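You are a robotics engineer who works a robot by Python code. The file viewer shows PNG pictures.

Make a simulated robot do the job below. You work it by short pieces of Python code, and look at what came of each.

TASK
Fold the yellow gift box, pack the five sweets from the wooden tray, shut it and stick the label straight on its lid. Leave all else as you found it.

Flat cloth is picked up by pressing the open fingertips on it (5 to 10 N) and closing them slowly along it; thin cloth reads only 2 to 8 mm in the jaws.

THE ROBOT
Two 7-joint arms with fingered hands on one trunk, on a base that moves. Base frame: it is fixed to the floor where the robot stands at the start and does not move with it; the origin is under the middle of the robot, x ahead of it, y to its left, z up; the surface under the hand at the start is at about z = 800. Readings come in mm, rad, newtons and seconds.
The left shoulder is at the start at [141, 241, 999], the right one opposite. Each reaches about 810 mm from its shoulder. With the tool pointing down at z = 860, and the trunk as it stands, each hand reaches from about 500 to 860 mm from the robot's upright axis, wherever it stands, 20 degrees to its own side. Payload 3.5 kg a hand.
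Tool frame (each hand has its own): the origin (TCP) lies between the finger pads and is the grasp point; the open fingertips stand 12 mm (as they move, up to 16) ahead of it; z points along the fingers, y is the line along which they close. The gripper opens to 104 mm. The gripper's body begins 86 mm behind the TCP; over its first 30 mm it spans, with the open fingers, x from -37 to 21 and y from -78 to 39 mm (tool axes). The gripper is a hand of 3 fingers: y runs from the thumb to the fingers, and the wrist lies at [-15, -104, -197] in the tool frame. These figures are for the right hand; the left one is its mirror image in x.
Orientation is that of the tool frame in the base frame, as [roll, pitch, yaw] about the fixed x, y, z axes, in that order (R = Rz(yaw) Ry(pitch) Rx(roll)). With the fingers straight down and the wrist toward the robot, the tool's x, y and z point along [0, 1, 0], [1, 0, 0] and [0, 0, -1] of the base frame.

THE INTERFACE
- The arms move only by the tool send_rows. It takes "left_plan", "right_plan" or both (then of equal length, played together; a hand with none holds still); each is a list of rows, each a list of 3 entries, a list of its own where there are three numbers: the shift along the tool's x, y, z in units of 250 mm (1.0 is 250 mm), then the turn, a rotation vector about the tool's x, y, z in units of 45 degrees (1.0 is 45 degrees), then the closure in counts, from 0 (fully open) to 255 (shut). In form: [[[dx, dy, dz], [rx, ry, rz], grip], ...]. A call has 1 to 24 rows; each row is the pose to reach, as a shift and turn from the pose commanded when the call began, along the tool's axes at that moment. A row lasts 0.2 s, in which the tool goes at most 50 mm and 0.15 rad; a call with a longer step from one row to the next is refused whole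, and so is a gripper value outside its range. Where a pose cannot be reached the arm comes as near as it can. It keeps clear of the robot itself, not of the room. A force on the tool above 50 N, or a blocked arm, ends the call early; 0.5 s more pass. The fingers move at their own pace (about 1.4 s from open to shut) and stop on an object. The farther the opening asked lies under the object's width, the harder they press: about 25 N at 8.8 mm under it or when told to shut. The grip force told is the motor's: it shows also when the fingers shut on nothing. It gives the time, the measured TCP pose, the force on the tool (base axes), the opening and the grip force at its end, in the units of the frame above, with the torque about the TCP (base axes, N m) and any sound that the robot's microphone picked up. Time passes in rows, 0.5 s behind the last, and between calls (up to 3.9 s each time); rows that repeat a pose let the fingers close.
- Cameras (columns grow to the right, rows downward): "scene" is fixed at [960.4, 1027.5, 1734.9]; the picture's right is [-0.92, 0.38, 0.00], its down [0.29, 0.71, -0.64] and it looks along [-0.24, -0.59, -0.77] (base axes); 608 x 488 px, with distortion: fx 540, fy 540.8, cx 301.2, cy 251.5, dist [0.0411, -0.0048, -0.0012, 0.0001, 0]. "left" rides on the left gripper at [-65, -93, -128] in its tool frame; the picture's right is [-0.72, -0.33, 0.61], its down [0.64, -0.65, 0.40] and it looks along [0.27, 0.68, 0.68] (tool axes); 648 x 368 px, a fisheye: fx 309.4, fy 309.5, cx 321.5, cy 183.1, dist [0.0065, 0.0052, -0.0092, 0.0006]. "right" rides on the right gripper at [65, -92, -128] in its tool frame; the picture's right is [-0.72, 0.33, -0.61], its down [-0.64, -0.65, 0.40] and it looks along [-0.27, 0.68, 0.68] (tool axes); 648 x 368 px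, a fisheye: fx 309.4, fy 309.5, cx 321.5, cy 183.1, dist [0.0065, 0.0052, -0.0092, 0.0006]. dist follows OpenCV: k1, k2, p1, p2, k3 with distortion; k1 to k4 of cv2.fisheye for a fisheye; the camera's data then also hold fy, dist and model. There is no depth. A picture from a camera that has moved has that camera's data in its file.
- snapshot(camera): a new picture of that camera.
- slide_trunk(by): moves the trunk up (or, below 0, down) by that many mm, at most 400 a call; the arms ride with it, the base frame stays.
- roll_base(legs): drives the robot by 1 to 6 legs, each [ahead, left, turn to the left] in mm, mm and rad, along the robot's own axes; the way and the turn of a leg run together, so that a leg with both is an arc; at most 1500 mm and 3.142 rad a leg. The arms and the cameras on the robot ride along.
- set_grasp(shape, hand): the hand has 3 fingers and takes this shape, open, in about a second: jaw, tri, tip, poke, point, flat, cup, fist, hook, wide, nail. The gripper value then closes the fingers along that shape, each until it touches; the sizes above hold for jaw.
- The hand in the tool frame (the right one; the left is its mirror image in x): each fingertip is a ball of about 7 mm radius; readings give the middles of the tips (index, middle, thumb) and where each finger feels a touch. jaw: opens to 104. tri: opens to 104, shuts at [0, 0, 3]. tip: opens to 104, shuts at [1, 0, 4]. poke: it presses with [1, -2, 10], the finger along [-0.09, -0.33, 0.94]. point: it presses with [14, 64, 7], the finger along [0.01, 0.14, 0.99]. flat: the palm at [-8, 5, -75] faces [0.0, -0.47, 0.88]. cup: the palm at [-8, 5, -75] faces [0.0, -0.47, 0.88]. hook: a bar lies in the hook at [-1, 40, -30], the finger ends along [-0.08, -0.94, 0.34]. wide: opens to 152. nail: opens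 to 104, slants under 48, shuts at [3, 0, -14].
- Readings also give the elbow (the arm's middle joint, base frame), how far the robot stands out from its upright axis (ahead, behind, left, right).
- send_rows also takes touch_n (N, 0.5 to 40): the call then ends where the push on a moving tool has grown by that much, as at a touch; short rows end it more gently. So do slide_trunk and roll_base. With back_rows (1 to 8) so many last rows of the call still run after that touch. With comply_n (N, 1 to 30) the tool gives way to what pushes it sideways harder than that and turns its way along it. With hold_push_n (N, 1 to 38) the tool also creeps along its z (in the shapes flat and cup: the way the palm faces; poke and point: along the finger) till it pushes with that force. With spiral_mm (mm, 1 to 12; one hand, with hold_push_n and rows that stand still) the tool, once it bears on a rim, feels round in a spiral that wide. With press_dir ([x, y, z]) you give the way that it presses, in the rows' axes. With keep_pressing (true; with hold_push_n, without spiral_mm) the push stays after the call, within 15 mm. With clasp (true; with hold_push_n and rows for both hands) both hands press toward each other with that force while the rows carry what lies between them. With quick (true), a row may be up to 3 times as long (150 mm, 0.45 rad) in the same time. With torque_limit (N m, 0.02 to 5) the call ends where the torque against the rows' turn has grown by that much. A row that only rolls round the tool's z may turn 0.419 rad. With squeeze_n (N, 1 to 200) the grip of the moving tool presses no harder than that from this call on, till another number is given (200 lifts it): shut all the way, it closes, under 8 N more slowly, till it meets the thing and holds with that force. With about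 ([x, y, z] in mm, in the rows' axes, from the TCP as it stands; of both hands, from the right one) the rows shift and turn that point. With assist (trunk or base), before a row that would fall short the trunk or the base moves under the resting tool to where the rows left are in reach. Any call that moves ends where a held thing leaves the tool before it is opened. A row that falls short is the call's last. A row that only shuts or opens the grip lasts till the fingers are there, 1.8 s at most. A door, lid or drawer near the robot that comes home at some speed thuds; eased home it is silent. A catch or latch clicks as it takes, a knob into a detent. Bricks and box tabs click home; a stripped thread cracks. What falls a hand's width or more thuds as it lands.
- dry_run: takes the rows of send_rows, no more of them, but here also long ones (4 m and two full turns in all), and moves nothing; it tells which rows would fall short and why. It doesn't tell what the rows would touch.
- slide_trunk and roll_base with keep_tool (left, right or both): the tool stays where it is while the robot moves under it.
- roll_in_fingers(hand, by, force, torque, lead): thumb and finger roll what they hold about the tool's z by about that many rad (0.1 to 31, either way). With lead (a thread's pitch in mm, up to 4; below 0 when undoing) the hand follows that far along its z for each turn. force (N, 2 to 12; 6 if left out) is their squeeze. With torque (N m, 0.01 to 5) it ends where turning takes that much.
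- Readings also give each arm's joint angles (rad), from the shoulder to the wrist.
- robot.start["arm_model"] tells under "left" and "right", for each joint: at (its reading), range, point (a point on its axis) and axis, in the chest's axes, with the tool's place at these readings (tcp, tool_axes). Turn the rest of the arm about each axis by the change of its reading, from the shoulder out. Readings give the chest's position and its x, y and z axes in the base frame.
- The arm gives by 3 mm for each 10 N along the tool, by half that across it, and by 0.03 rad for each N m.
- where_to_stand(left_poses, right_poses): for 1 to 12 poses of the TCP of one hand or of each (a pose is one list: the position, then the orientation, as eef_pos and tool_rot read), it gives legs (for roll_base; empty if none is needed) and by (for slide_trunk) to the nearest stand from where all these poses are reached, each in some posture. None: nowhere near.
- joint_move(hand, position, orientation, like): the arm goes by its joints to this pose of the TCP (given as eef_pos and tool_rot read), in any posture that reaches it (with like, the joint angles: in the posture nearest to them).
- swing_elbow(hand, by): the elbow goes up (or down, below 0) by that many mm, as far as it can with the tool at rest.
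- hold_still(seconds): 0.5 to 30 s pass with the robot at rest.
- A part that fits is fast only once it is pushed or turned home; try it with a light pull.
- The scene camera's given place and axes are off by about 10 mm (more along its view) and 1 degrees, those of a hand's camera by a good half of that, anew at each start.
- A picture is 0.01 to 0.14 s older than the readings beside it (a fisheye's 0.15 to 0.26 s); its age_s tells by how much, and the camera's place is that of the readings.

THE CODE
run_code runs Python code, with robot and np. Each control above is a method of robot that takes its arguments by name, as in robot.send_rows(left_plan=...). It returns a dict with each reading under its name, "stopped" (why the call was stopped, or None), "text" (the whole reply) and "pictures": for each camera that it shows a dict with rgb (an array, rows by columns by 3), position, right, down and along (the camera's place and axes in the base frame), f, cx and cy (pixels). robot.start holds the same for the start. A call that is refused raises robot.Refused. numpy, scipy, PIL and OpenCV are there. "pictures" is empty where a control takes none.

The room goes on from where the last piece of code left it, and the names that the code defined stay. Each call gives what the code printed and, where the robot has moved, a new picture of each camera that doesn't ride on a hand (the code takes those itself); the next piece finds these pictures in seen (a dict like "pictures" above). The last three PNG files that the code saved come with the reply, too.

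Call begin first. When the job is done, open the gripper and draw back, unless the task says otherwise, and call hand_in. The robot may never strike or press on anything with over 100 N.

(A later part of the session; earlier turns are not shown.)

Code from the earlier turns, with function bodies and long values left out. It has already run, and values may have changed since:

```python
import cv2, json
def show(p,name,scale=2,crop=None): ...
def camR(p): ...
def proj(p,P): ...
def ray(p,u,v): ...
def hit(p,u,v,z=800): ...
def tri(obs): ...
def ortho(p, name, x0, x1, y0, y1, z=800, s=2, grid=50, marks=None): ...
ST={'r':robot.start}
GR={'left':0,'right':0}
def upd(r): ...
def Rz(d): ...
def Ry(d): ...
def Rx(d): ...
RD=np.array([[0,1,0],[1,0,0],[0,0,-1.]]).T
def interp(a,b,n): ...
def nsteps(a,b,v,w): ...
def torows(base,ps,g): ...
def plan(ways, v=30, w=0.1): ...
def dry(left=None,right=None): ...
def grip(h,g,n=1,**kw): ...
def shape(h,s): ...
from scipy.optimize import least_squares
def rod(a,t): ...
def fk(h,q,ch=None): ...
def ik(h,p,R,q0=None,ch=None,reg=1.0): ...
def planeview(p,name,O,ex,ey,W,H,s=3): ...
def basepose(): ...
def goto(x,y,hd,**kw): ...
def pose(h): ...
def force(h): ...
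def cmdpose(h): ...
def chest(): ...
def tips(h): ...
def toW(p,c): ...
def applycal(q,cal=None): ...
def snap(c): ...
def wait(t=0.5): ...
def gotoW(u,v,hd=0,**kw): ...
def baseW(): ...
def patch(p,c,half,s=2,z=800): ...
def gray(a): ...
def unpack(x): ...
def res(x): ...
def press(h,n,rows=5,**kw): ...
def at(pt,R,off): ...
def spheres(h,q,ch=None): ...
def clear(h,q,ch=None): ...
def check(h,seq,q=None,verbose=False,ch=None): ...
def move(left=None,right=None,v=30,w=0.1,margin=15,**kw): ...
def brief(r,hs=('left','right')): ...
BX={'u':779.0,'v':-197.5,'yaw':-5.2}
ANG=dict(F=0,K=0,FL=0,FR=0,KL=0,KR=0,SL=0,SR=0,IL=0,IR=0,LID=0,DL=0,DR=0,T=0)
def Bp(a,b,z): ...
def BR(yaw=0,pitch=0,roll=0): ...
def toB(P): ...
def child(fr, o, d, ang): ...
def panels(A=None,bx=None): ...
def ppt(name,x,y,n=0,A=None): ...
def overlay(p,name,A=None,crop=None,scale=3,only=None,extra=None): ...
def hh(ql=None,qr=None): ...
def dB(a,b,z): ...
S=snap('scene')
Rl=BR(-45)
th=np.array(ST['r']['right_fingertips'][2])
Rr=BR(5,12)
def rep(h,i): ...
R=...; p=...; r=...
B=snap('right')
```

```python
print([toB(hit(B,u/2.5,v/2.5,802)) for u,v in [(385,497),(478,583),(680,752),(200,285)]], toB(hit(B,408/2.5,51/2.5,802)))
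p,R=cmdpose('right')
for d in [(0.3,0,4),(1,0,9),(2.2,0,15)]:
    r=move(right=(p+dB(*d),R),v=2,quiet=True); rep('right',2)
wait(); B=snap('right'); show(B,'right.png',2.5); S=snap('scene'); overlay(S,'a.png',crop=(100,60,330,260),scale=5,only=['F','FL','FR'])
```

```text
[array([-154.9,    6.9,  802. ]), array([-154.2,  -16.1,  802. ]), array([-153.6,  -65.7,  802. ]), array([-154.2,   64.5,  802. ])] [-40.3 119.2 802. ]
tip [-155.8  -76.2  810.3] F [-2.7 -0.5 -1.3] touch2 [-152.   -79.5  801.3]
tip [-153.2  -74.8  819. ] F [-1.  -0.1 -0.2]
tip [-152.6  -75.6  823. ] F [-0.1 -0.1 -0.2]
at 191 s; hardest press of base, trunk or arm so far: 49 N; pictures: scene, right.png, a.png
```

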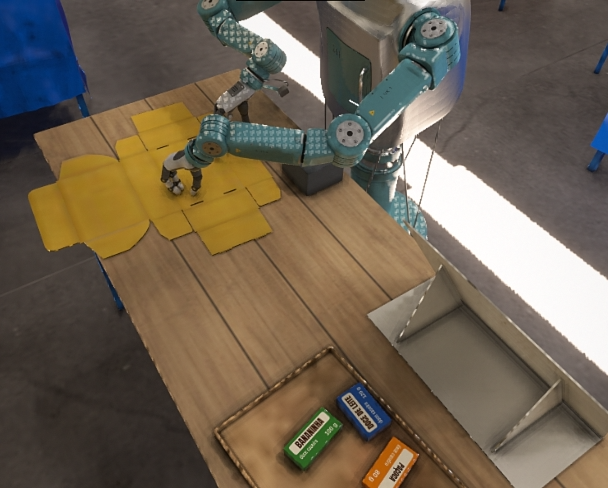

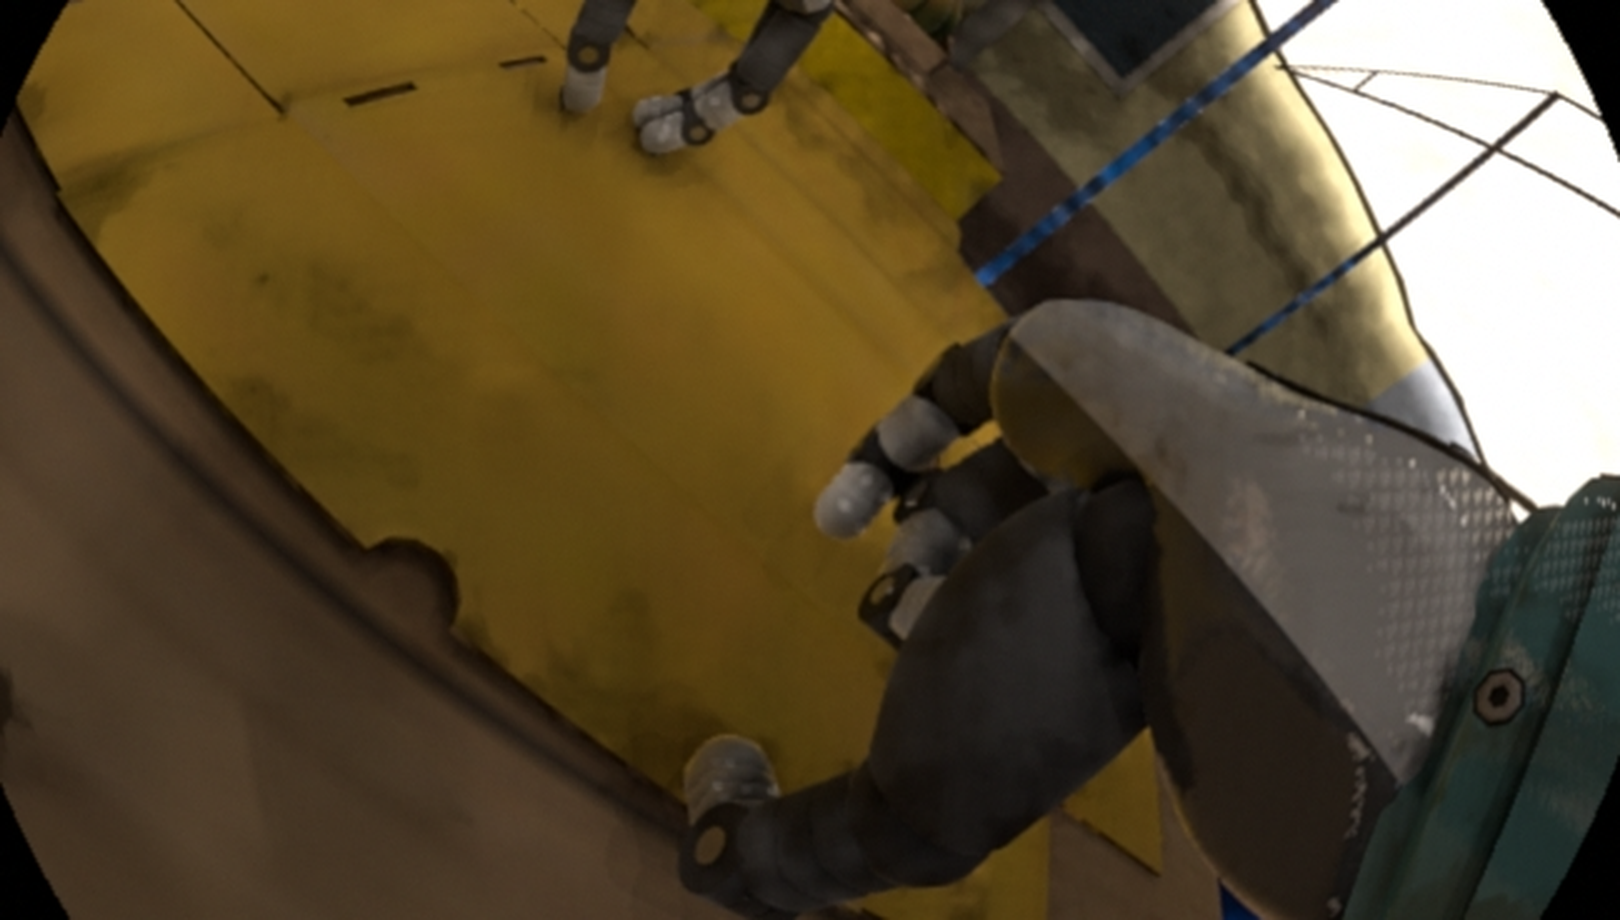

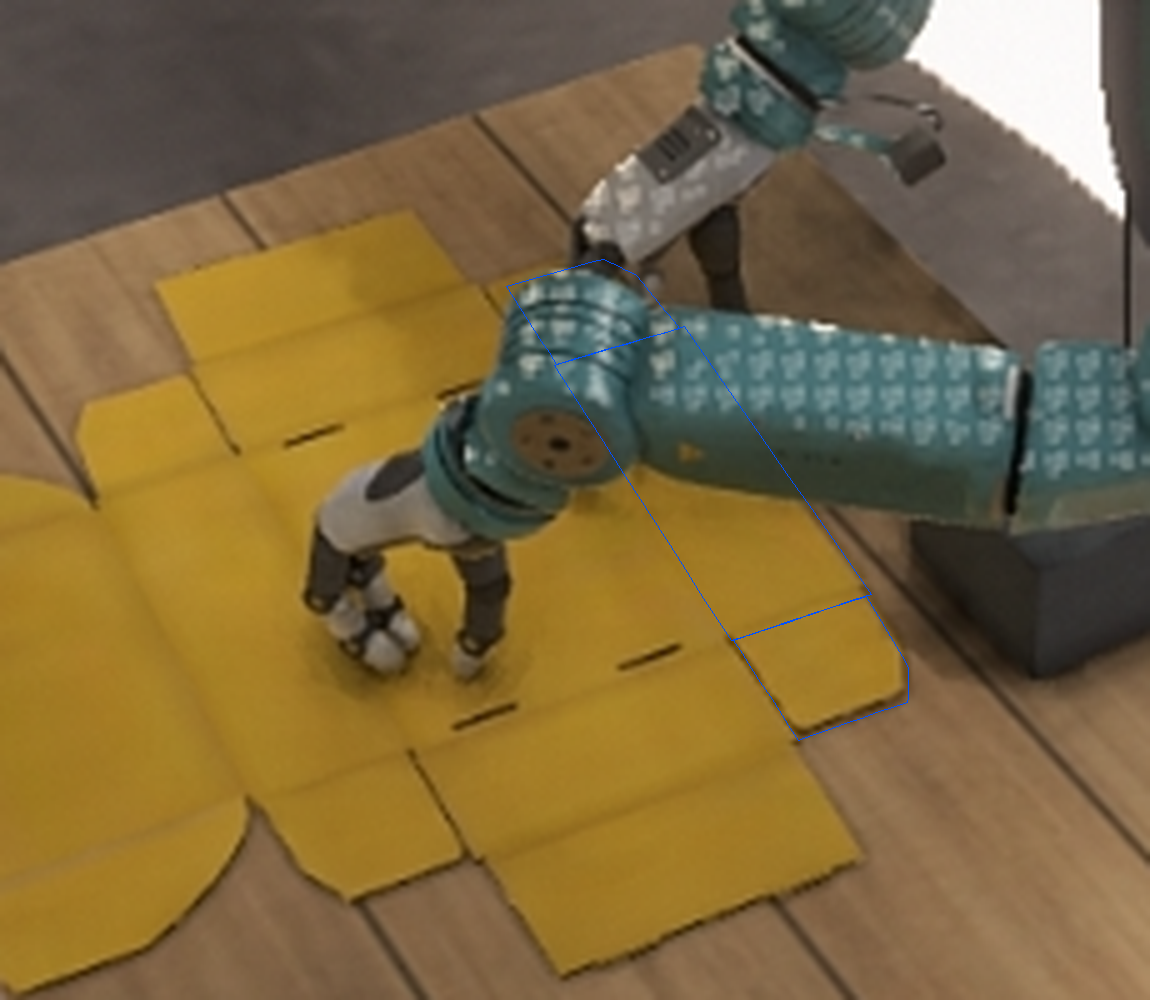

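```python
def fit(corr,free,verbose=True,commit=True):
    # corr: (pic,panel,x,y,u,v)
    x0=np.array([BX[k] if k in BX else ANG[k] for k in free],float)
    def split(x): 
        d=dict(zip(free,x)); return {k:v for k,v in d.items() if k in ANG},{**BX,**{k:v for k,v in d.items() if k in BX}}
    def f(x):
        A,bx=split(x); P=panels(A,bx); out=[]
        for p,n,a,b,u,v in corr:
            O,X,Y,N=P[n][0]; out.append(proj(p,O+a*X+b*Y+N*.7)-[u,v])
        return np.concatenate(out)
    s=least_squares(f,x0,loss='soft_l1'); A,bx=split(s.x)
    if verbose: print({k:round(v,1) for k,v in zip(free,s.x)},'res',np.round(np.linalg.norm(f(s.x).reshape(-1,2),axis=1),1))
    if commit: ANG.update(A); BX.update(bx)
SLOTS=[(43.5,119),(-43.5,119),(43.5,-119),(-43.5,-119)]
def findslots(p,which=(0,1,2,3),half=30):
    out=[]
    for k in which:
        c=Bp(*SLOTS[k],802); I=patch(p,c,half,s=3,z=801.5).astype(np.float32); g=I[...,0]+I[...,1]
        T=np.ones((150,48),np.float32); T[27:123,18:30]=0
        T=cv2.warpAffine(np.pad(T,40,constant_values=1),cv2.getRotationMatrix2D((63.5,114.5),BX['yaw'],1),(128,230),borderValue=1)[50:180,34:94]
        m=cv2.matchTemplate(g,cv2.GaussianBlur(T,(0,0),3),cv2.TM_CCOEFF_NORMED); _,mx,_,loc=cv2.minMaxLoc(m)
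        P=np.array([c[0]+half-(loc[1]+64.5)/3,c[1]+half-(loc[0]+29.5)/3,801.5]); uv=proj(p,P)
        if mx>0.6: out.append((p,'floor',*SLOTS[k],*uv))
    return out
p,R=cmdpose('right'); move(right=(p+dB(-45,-30,20),R),quiet=True); wait(); B=snap('right'); S=snap('scene')
c=findslots(S); print(len(c)); fit(c,['u','v','yaw'])
overlay(B,'right.png',scale=2.5,only=['F','FL','FR','floor'])
```

```text
3
{'u': np.float64(783.7), 'v': np.float64(-199.9), 'yaw': np.float64(-3.3)} res [0.1 0.1 0.2]
at 192 s; hardest press of base, trunk or arm so far: 49 N; pictures: scene, right.png
```

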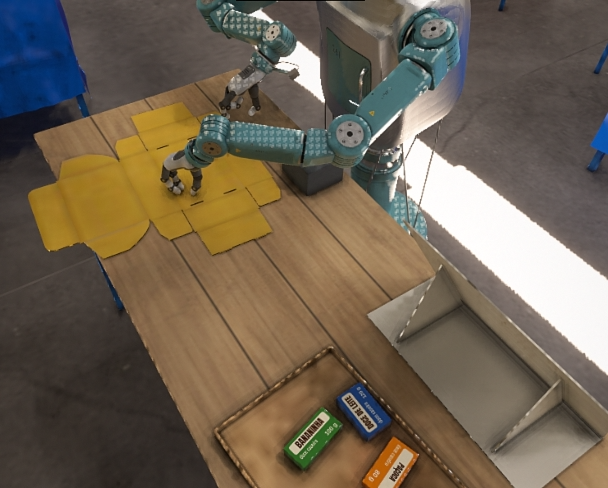

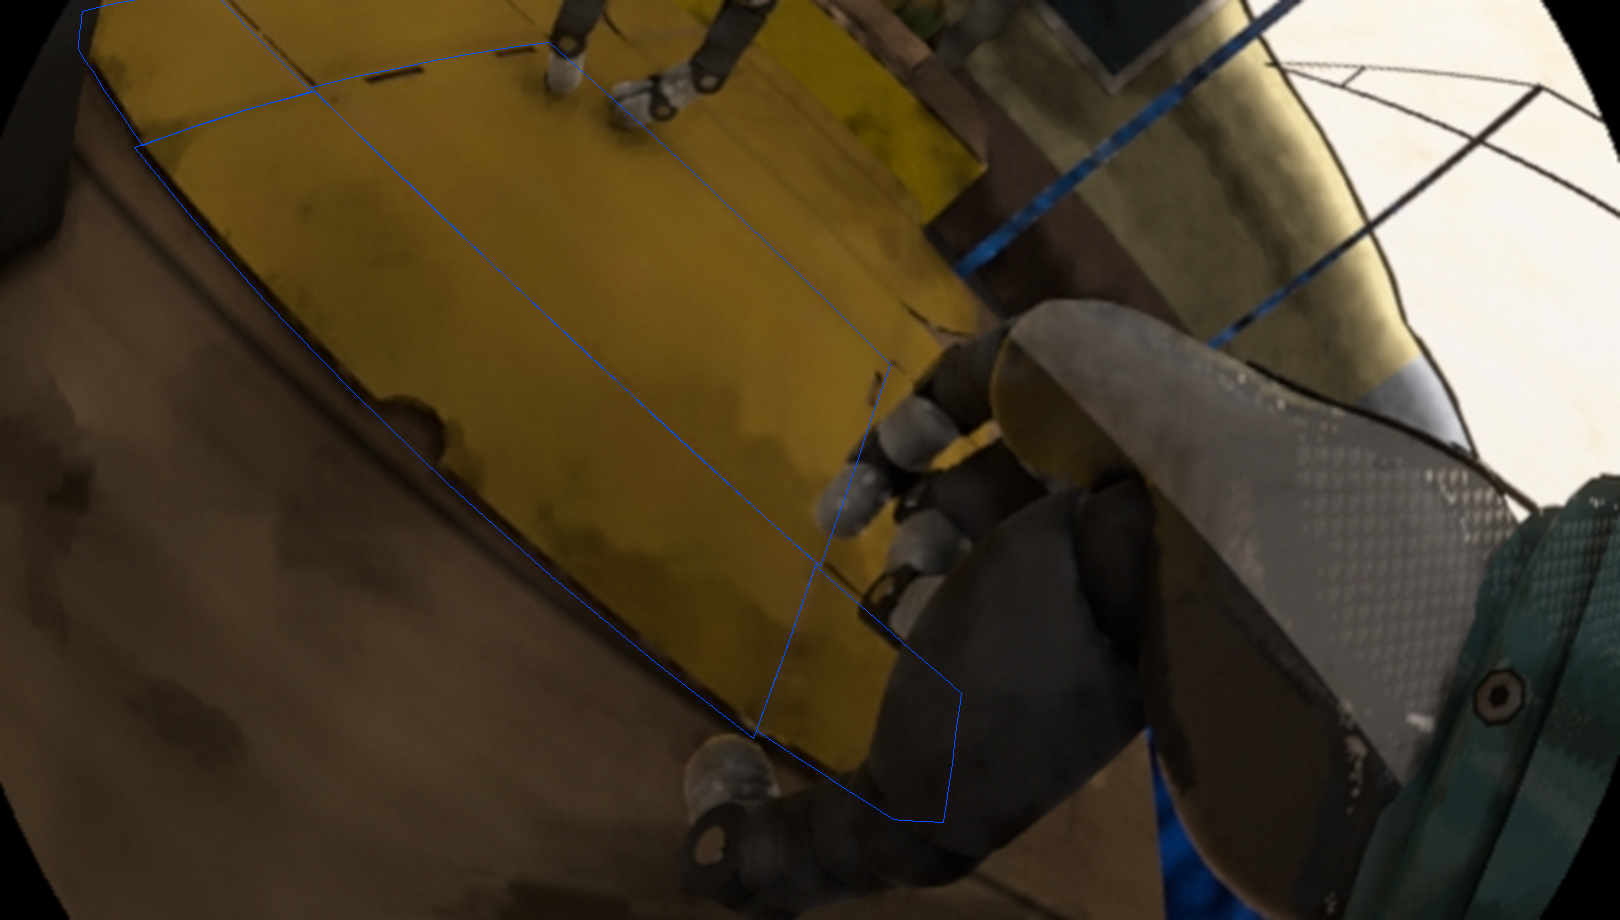

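```python
th=np.array(ST['r']['right_fingertips'][2]); Rr=BR(3,14)
move(right=[at(Bp(-175,-45,835),Rr,th),at(Bp(-175,-45,816),Rr,th)],quiet=True); print(hh())
r=move(right=at(Bp(-175,-45,798),Rr,th),v=2,touch_n=2,quiet=True); r=press('right',2,3)
rep('right',2)
for i in range(8):
    p,R=cmdpose('right'); r=move(right=(p+dB(2.5,0,0),R),v=1.5,hold_push_n=2,quiet=True); rep('right',2)
    if force('right')[0]<-3.5: break
wait(); B=snap('right'); overlay(B,'right.png',scale=2.5,only=['F'])
```

```text
(np.float64(130.5347107205868), 'cam/palm')
tip [-173.6  -45.4  809. ] F [-0.4 -0.2  1.5] touch2 [-168.5  -46.9  800.3]
tip [-171.3  -46.3  809.6] F [-1.3  1.1  3.4] touch2 [-166.7  -49.9  800.1]
tip [-167.4  -46.1  808.9] F [-0.2 -0.1  0.6] touch2 [-162.   -50.9  800.6]
tip [-166.6  -46.7  809.5] F [-0.  -1.  -0.1]
tip [-164.3  -47.2  808.9] F [-1.3  0.2  3.1] touch2 [-159.7  -51.   801.3]
tip [-162.9  -46.6  808.1] F [-0.3  0.3  1.3] touch2 [-158.2  -46.9  801.9]
tip [-160.4  -46.2  809.4] F [-3.7 -0.6  2.6] touch2 [-157.   -46.3  802. ]
at 201 s; hardest press of base, trunk or arm so far: 49 N; pictures: scene, right.png
```

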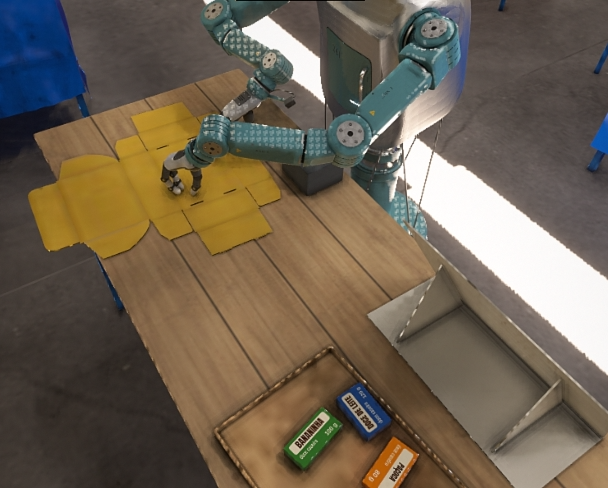

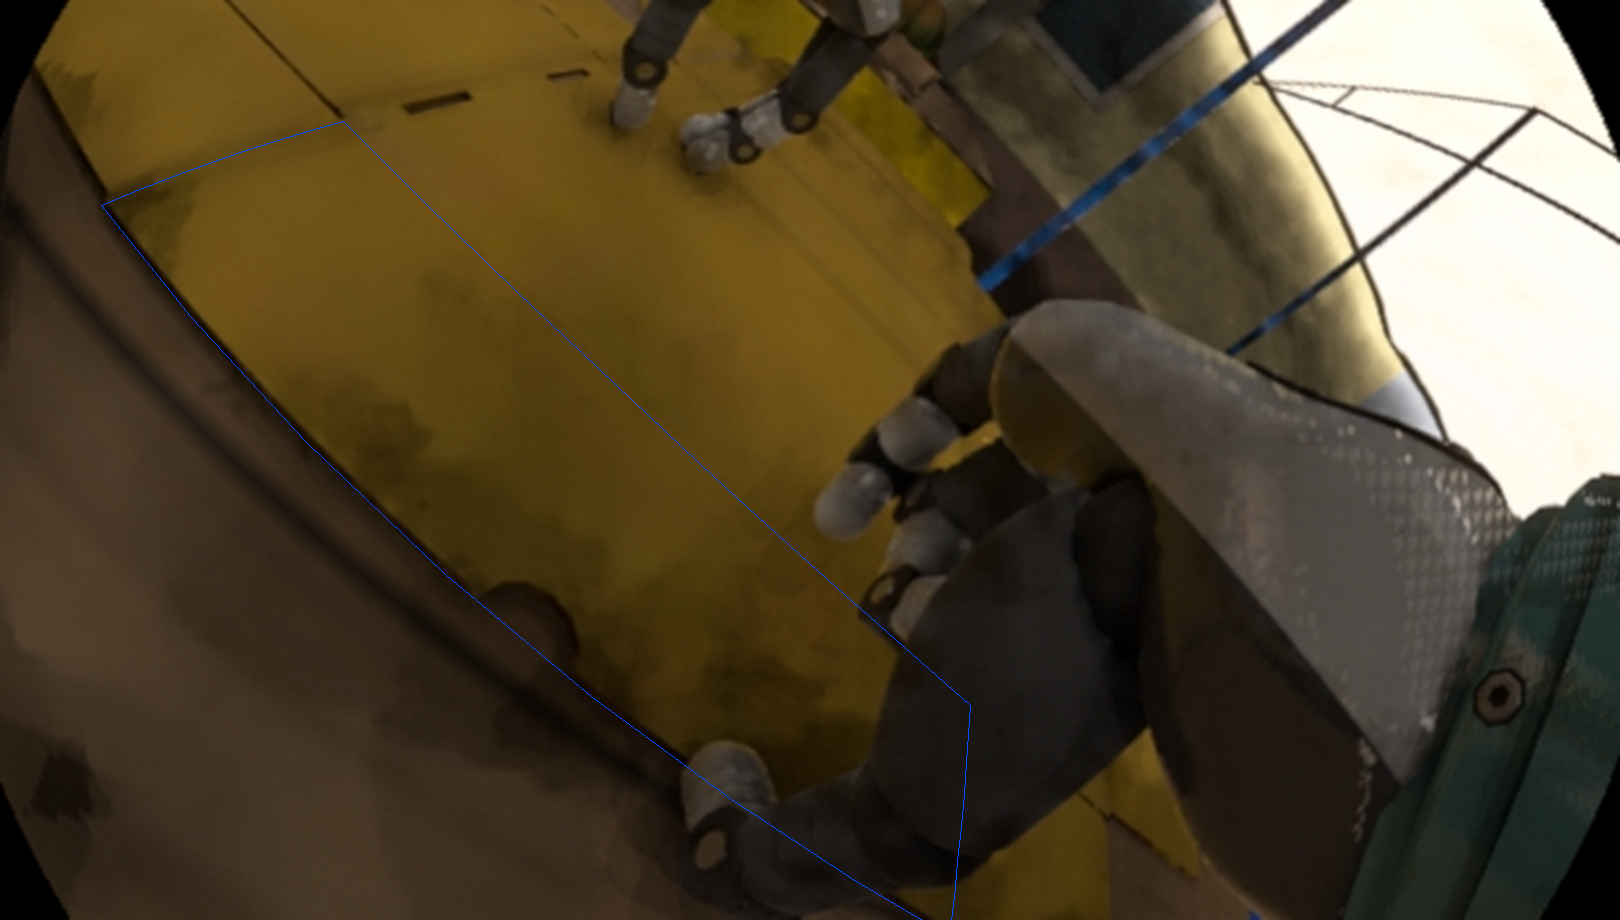

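```python
def send(h,ps,**kw):
    return upd(robot.send_rows(**{h+'_plan':torows(cmdpose(h),ps,GR[h])},**kw))
def tdir(h,d): 
    d=np.asarray(d,float); return list(map(float,cmdpose(h)[1].T@(d/np.linalg.norm(d))))
def arcF(t,r=77): return np.array([-83-r*np.cos(np.radians(t)),0,801+r*np.sin(np.radians(t))])
p,R=cmdpose('right'); off=R.T@(Bp(-157,-46.3,801.5)-pose('right')[0]); c0=p+R@off
def seg(t0,t1,n,dtilt):
    p,R=cmdpose('right'); c0=p+R@off; out=[]
    for i in range(1,n+1):
        t=t0+(t1-t0)*i/n; Rn=Rz(BX['yaw'])@Ry(-dtilt*i/n)@Rz(-BX['yaw'])@R
        out.append(at(c0+dB(*(arcF(t)-arcF(t0))),Rn,off))
    return out
for t0,t1 in((0,3),(3,7),(7,12)):
    r=send('right',seg(t0,t1,6,3),hold_push_n=4,press_dir=tdir('right',dB(1,0,0))); rep('right',2); print(r['stopped'])
    if force('right')[0]>-1.2: break
wait(); B=snap('right'); overlay(B,'right.png',scale=2.5,only=['F'])
```

```text
tip [-160.7  -46.3  812.3] F [-3.4 -1.3 -1.1] touch2 [-155.8  -50.6  804. ]
None
tip [-156.8  -45.2  817.9] F [-0.3  1.1 -0.5]
None
at 205 s; hardest press of base, trunk or arm so far: 49 N; pictures: scene, right.png
```

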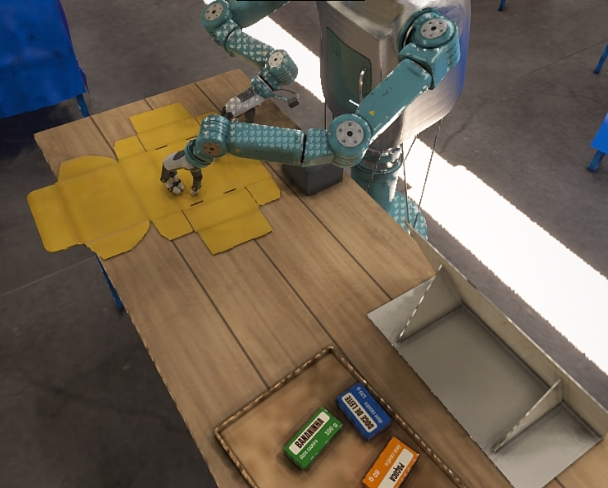

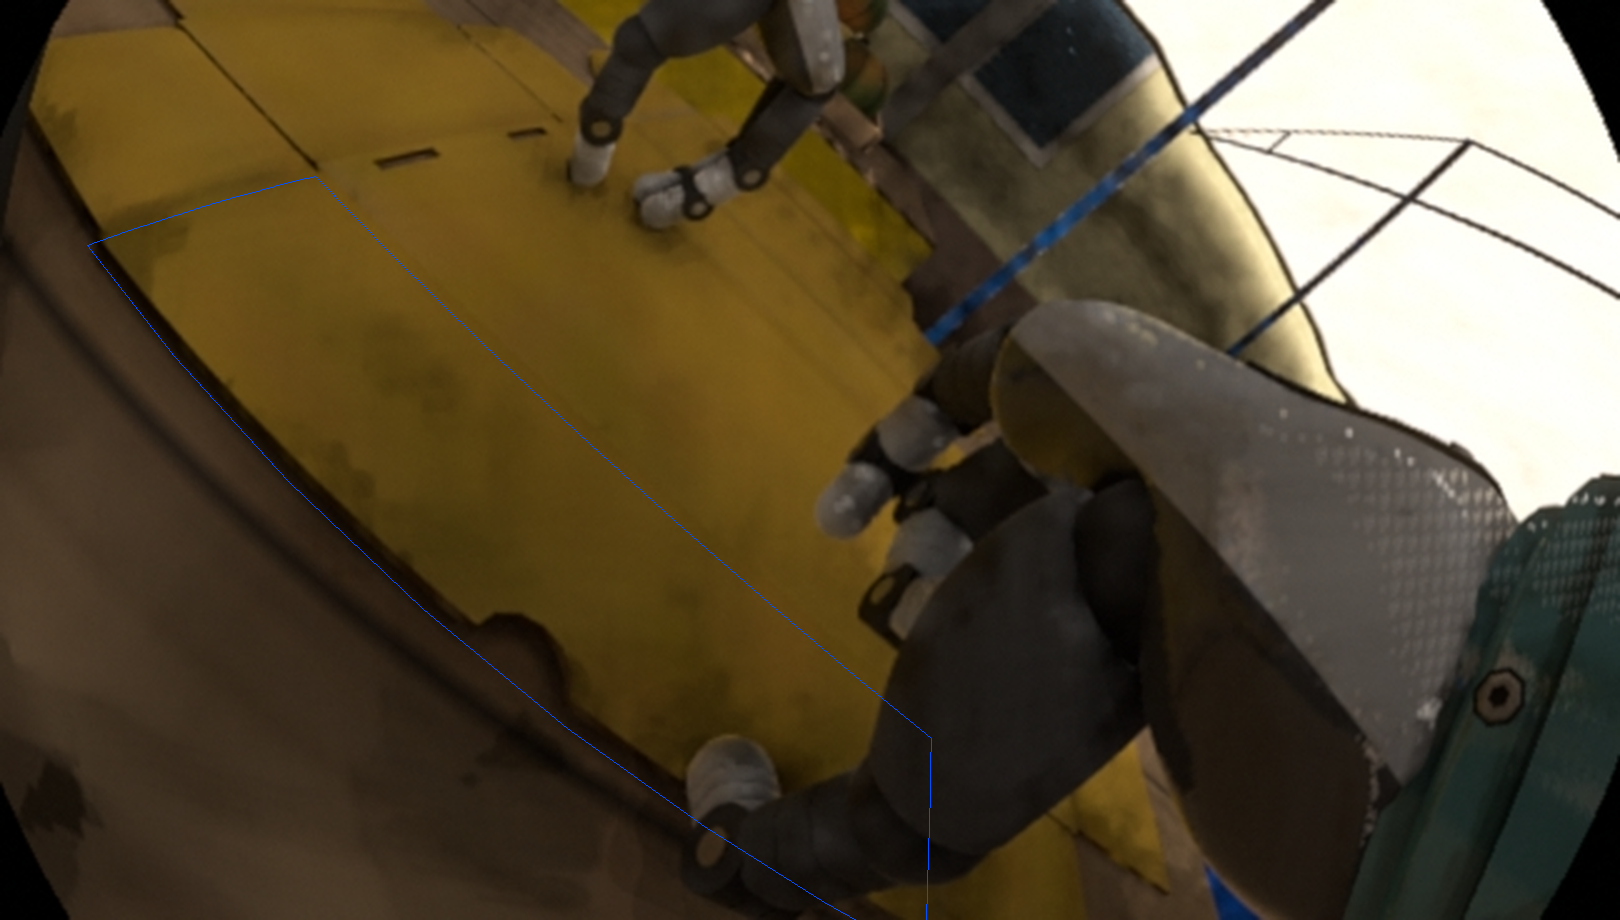

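```python
p,R=cmdpose('right'); move(right=(p+dB(-30,0,15),R),quiet=True)
p,R=cmdpose('left'); move(left=(p+dB(0,0,25),R),quiet=True)
Rl=BR(-45)
move(left=(Bp(50,-25,830),Rl),quiet=True); print(hh())
r=move(left=(Bp(50,-25,800),Rl),v=3,touch_n=3,quiet=True); r=press('left',18,8,keep_pressing=True); brief(r,['left'])
wait(); B=snap('right'); S=snap('scene'); A=snap('left')
c=findslots(S)+findslots(B,(0,1)); print(len(c)); fit(c,['u','v','yaw'])
overlay(B,'right.png',scale=2.5,only=['F','FL','FR','floor'],A={'F':3}); overlay(A,'left.png',scale=2.5,only=['F','FL','FR','floor'],A={'F':3})
```

```text
(np.float64(91.44896897213803), 'cam/palm')
t=211.7 stopped=None
 l p=[ 832.6 -228.4  815.5] z=[-0.0, -0.0, -1.0] y=[0.66, -0.75, 0.0] F=[-1.7  1.1 17.3] gap=21.8 gf=0.1 elb=[ 555.   29. 1004.]
  left_mean force: [-1.21, 1.22, 15.54]
  left_still pressing with: 18
  left_touch: [[-9.6, 18.5, 12.6], None, [-2.5, -23.1, 12.3]]
4
{'u': np.float64(790.0), 'v': np.float64(-198.2), 'yaw': np.float64(-2.3)} res [1.6 1.7 1.2 1.5]
at 212 s; hardest press of base, trunk or arm so far: 49 N; pictures: scene, right.png, left.png
```

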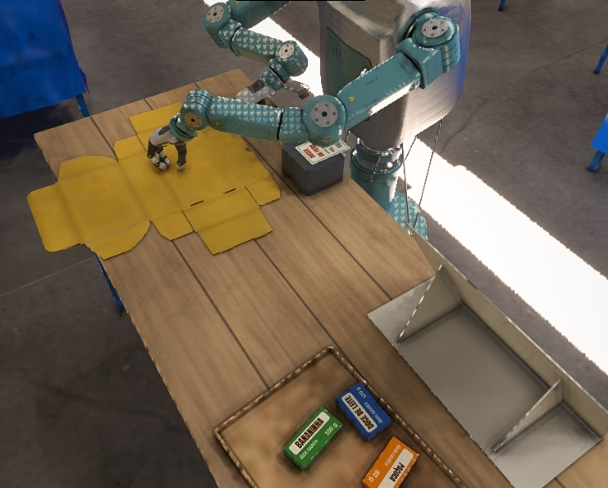

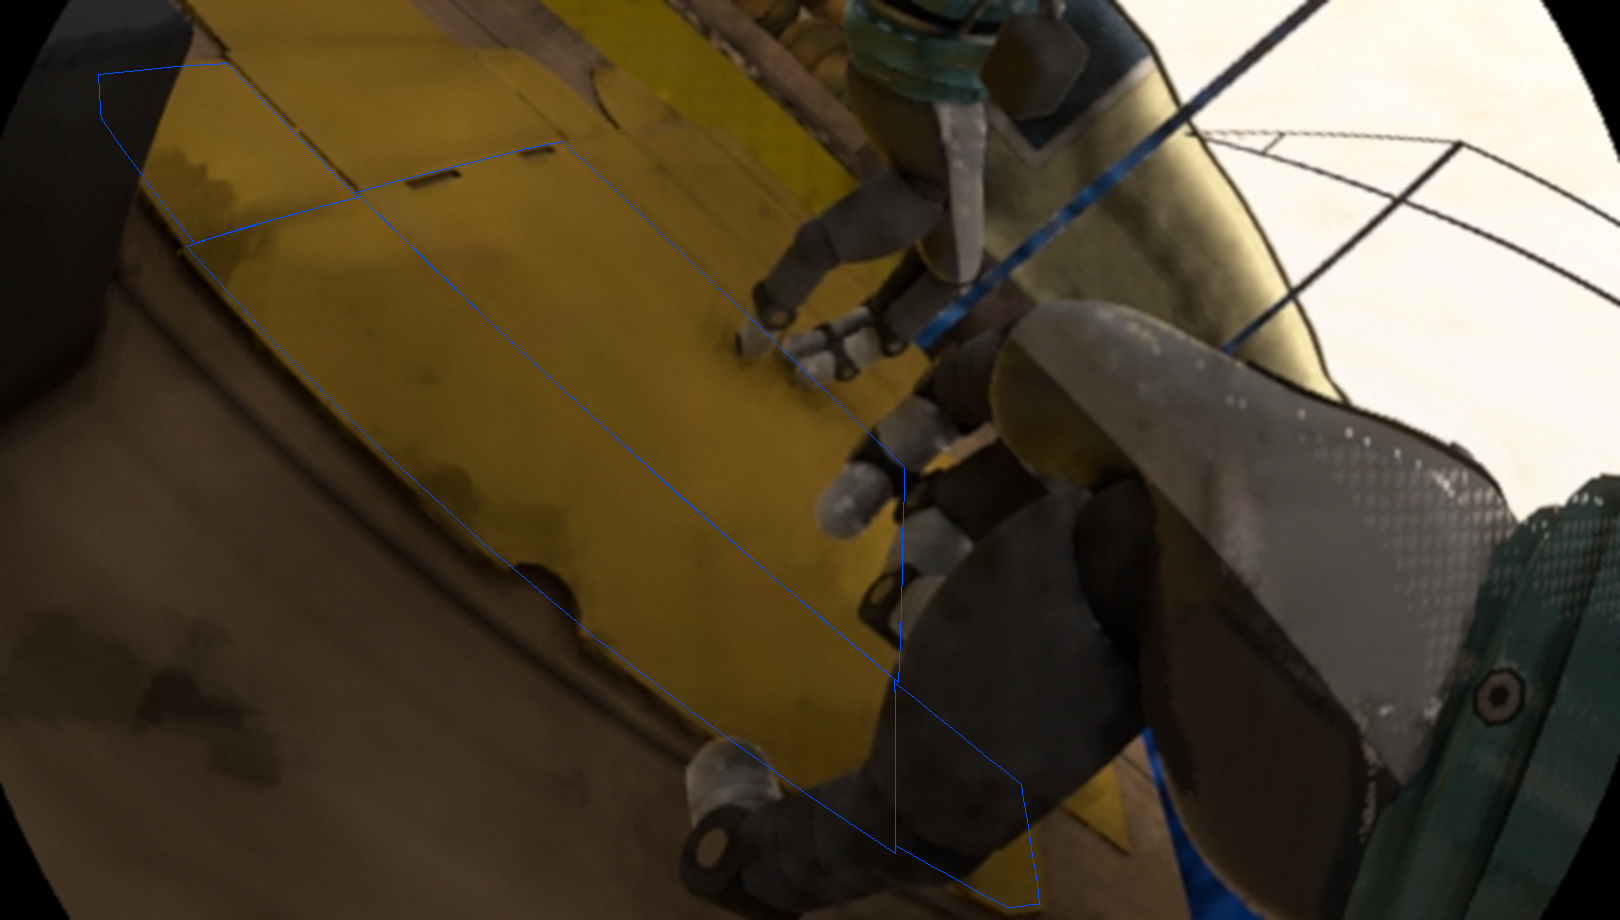

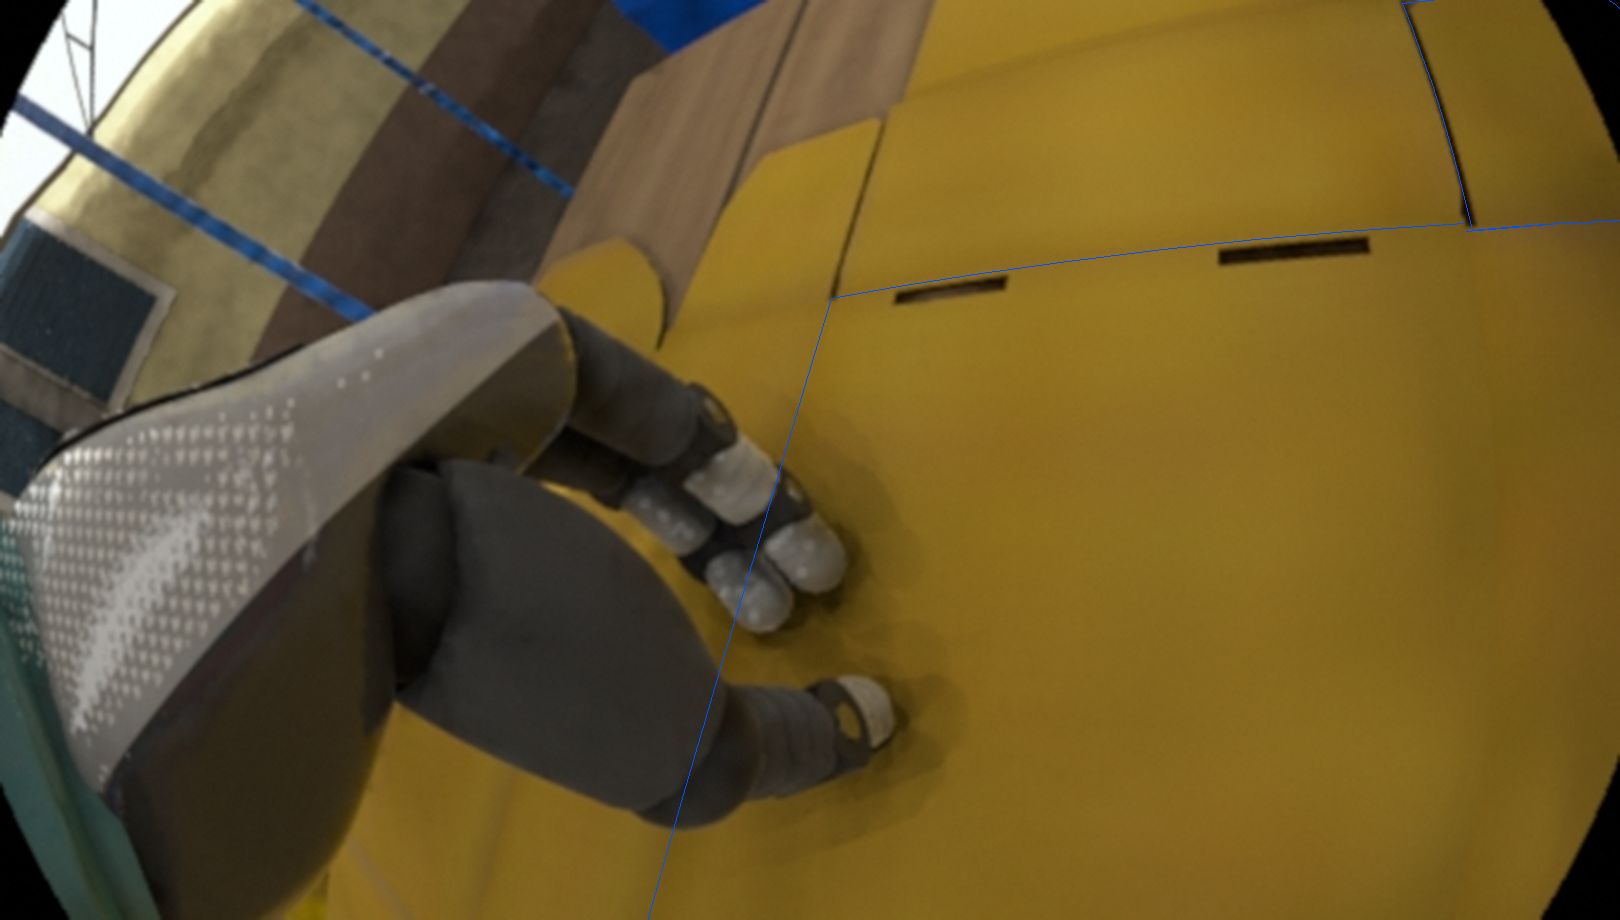

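```python
fit(findslots(S)+findslots(A,(2,3)),['u','v','yaw'])
th=np.array(ST['r']['right_fingertips'][2]); Rr=BR(3,18)
move(right=[at(Bp(-172,-40,830),Rr,th),at(Bp(-172,-40,815),Rr,th)],quiet=True); print(hh())
r=move(right=at(Bp(-172,-40,798),Rr,th),v=2,touch_n=2,quiet=True); r=press('right',2,3)
rep('right',2)
for i in range(9):
    p,R=cmdpose('right'); r=move(right=(p+dB(2.5,0,0),R),v=1.5,hold_push_n=2,quiet=True); rep('right',2)
    if force('right')[0]<-5: break
off=np.array(ST['r']['right_touch'][2])
for t0,t1 in((0,3),(3,6),(6,10),(10,15)):
    r=send('right',seg(t0,t1,6,1.5),hold_push_n=7,press_dir=tdir('right',dB(1,0,0))); rep('right',2)
    if force('right')[0]>-1.2: break
wait(); B=snap('right'); overlay(B,'right.png',scale=2.5,only=['F'])
```

```text
{'u': np.float64(788.1), 'v': np.float64(-198.7), 'yaw': np.float64(-1.9)} res [0.7 0.6 0.7 1. ]
(np.float64(68.02148793248156), 'cam/palm')
tip [-170.1  -41.2  809.4] F [-0.   0.5  2.4] touch2 [-165.   -44.7  802. ]
tip [-168.4  -40.1  808.9] F [-0.4 -0.7  1.4] touch2 [-163.7  -43.4  799.7]
tip [-166.2  -39.8  808.3] F [-0.6  0.5  1.4] touch2 [-161.3  -42.6  802.1]
tip [-164.6  -40.9  808.6] F [-3.7  0.2  0.7] touch2 [-160.9  -43.1  801.7]
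tip [-165.1  -41.3  809.5] F [-7.4 -1.5  3.4] touch2 [-160.4  -44.3  800.1]
tip [-164.   -39.8  811.6] F [-8.6 -2.  -0.4] touch2 [-158.1  -44.   803.6]
tip [-162.8  -40.8  815.4] F [-5.9  0.6 -0.4] touch2 [-157.   -43.5  807.7]
tip [-163.3  -39.8  821.1] F [-6.  -0.3 -1.9] touch2 [-157.8  -42.7  813.9]
tip [-155.7  -40.2  828.6] F [-0.2  0.   0.1]
at 226 s; hardest press of base, trunk or arm so far: 49 N; pictures: scene, right.png
```

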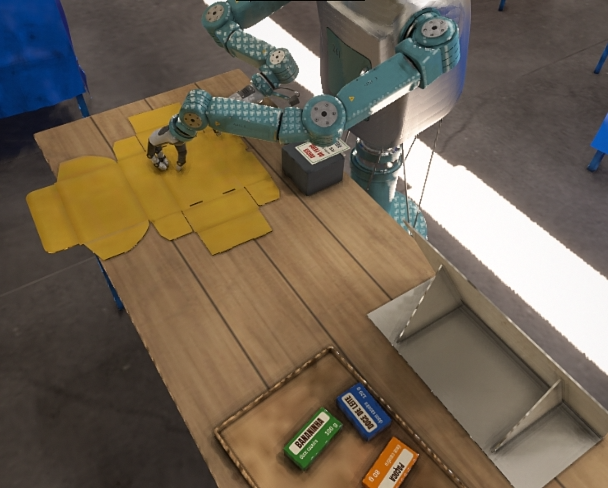

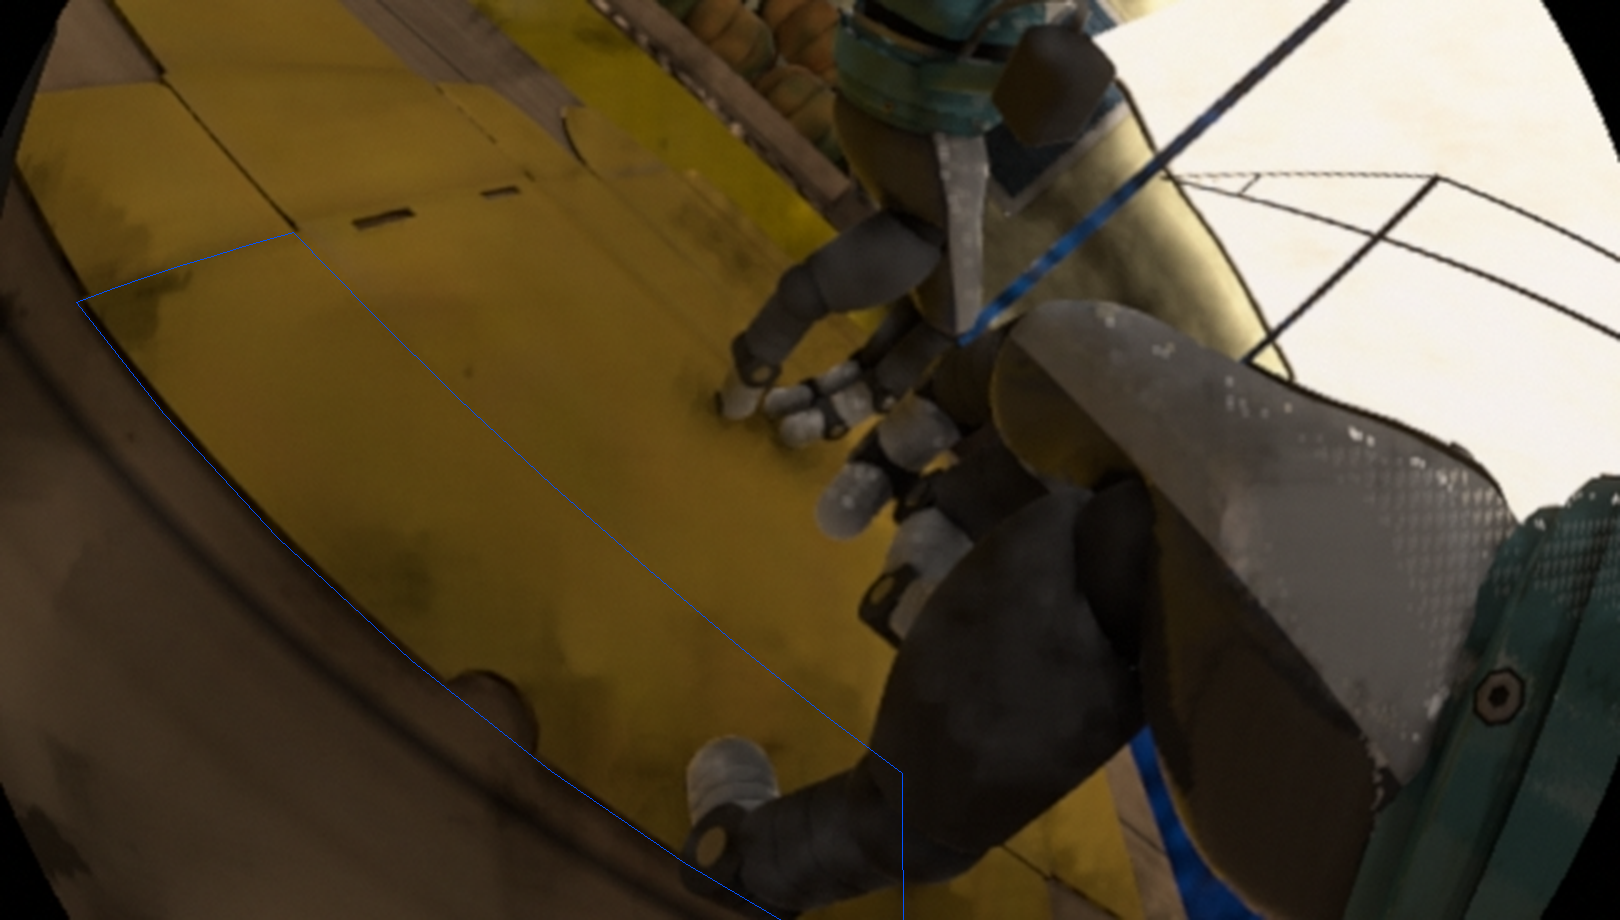

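```python
p,R=cmdpose('right'); move(right=(p+dB(-20,0,3),R),quiet=True)
fit(findslots(snap('scene'))+findslots(snap('left'),(2,3)),['u','v','yaw'])
th=np.array(ST['r']['right_fingertips'][2]); Rr=BR(3,19)
check('right',[at(Bp(-150,-40,835),BR(3,38),th)],verbose=True)
move(right=[at(Bp(-172,-40,815),Rr,th)],quiet=True); print(hh())
r=move(right=at(Bp(-172,-40,798),Rr,th),v=2,touch_n=2,quiet=True); r=press('right',2,3)
rep('right',2)
for i in range(9):
    p,R=cmdpose('right'); r=move(right=(p+dB(2.5,0,0),R),v=1.5,hold_push_n=2,quiet=True); rep('right',2)
    if force('right')[0]<-5: break
off=np.array(ST['r']['right_touch'][2])
for t0,t1,dt in((0,3,2),(3,6,3),(6,10,4),(10,15,4),(15,21,3),(21,28,0)):
    r=send('right',seg(t0,t1,6,dt),hold_push_n=10 if t0<15 else 7,press_dir=tdir('right',dB(1,0,0))); rep('right',2)
    if force('right')[0]>-1.2: break
wait(); B=snap('right'); overlay(B,'right.png',scale=2.5,only=['F'])
```

```text
{'u': np.float64(789.2), 'v': np.float64(-200.2), 'yaw': np.float64(-1.9)} res [0.2 0.3 0.5 0.5]
right clear 66 cam/disp err 0.0 q [1.29, 0.39, -1.74, 2.19, -0.31, -1.81, 1.65] elbow [ 519.4 -528.   962. ]
(np.float64(73.8959804160609), 'cam/palm')
tip [-173.3  -40.3  808.5] F [-0.2 -1.2  1.9] touch2 [-167.1  -42.7  799.4]
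tip [-171.5  -40.6  808.1] F [-1.4 -0.9  4. ] touch2 [-166.6  -43.8  800.2]
tip [-168.4  -40.1  808.8] F [ 0.4 -0.2  0.2] touch2 [-163.9  -42.2  800.9]
tip [-164.6  -39.4  808.8] F [-1.2 -0.1  1.7] touch2 [-159.7  -42.5  800.3]
tip [-165.6  -41.3  808.3] F [-2.6  0.4  0.4] touch2 [-158.7  -43.   801.8]
tip [-164.5  -41.4  807.4] F [-7.2 -0.3  4.3] touch2 [-160.   -43.7  799.1]
tip [-163.4  -40.9  810.8] F [-10.3  -1.6  -1.4] touch2 [-157.9  -45.   802.7]
tip [-162.5  -41.2  815.1] F [-10.8  -1.   -0.5] touch2 [-156.9  -44.9  808. ]
tip [-161.   -40.8  821.1] F [-10.3  -1.4  -1.9] touch2 [-155.7  -45.2  813.7]
tip [-145.   -42.1  827.2] F [0.2 0.3 0.3]
at 242 s; hardest press of base, trunk or arm so far: 49 N; pictures: scene, right.png
```

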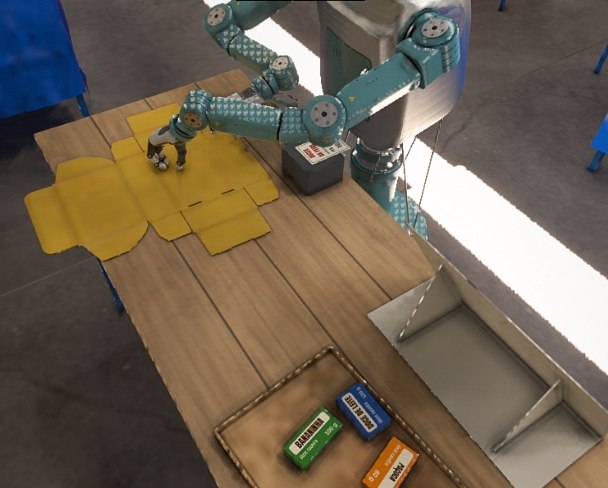

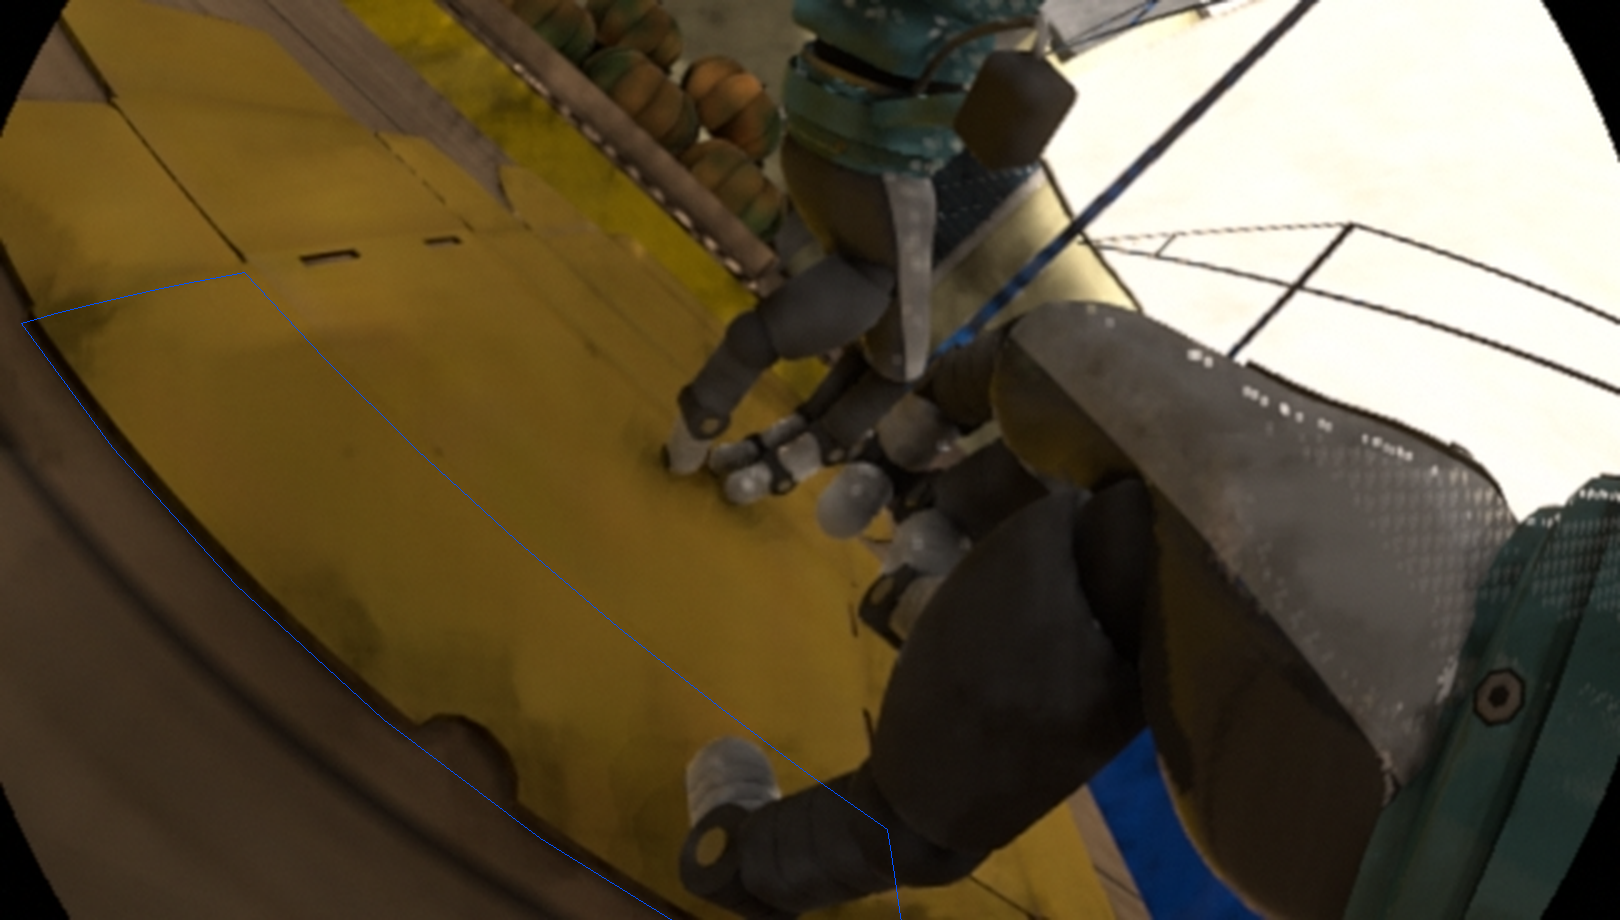

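```python
p,R=cmdpose('right'); move(right=[(p+dB(-10,0,50),R),(np.array([680,-480,980.]),Rz(10)@RD)],quiet=True)
p,R=cmdpose('left'); move(left=[(p+dB(0,0,60),R),(np.array([790,40,930.]),RD)],quiet=True)
shape('left','poke'); wait(); tl=np.array(ST['r']['left_fingertips'][0])
fit(findslots(snap('scene'))+findslots(snap('left'),(0,1)),['u','v','yaw'])
Rl=Rz(-10)@RD
move(left=[at(Bp(66,305,825),Rl,tl)],quiet=True)
r=move(left=at(Bp(66,305,798),Rl,tl),v=3,touch_n=2,quiet=True)
r=press('left',2,3)
p,R=cmdpose('left')
r=move(left=(p+np.array([0,-110,0]),R),v=6,hold_push_n=2)
S=snap('scene'); ortho(S,'a.png',400,1250,-750,300,s=1.2,z=802)
```

```text
{'u': np.float64(793.4), 'v': np.float64(-199.8), 'yaw': np.float64(-2.2)} res [0.9 0.7 0.6 0.4 0.4]
t=259.1 stopped=None
 l p=[869.9  -5.7 811.3] z=[0.0, -0.0, -1.0] y=[0.99, -0.17, 0.0] F=[-0.6  1.5  4.5] gap=0.0 gf=0.1 elb=[523. 159. 983.]
  left_touch: [[-5.2, 1.9, 9.3], None, None]
at 259 s; hardest press of base, trunk or arm so far: 49 N; pictures: scene, a.png
```

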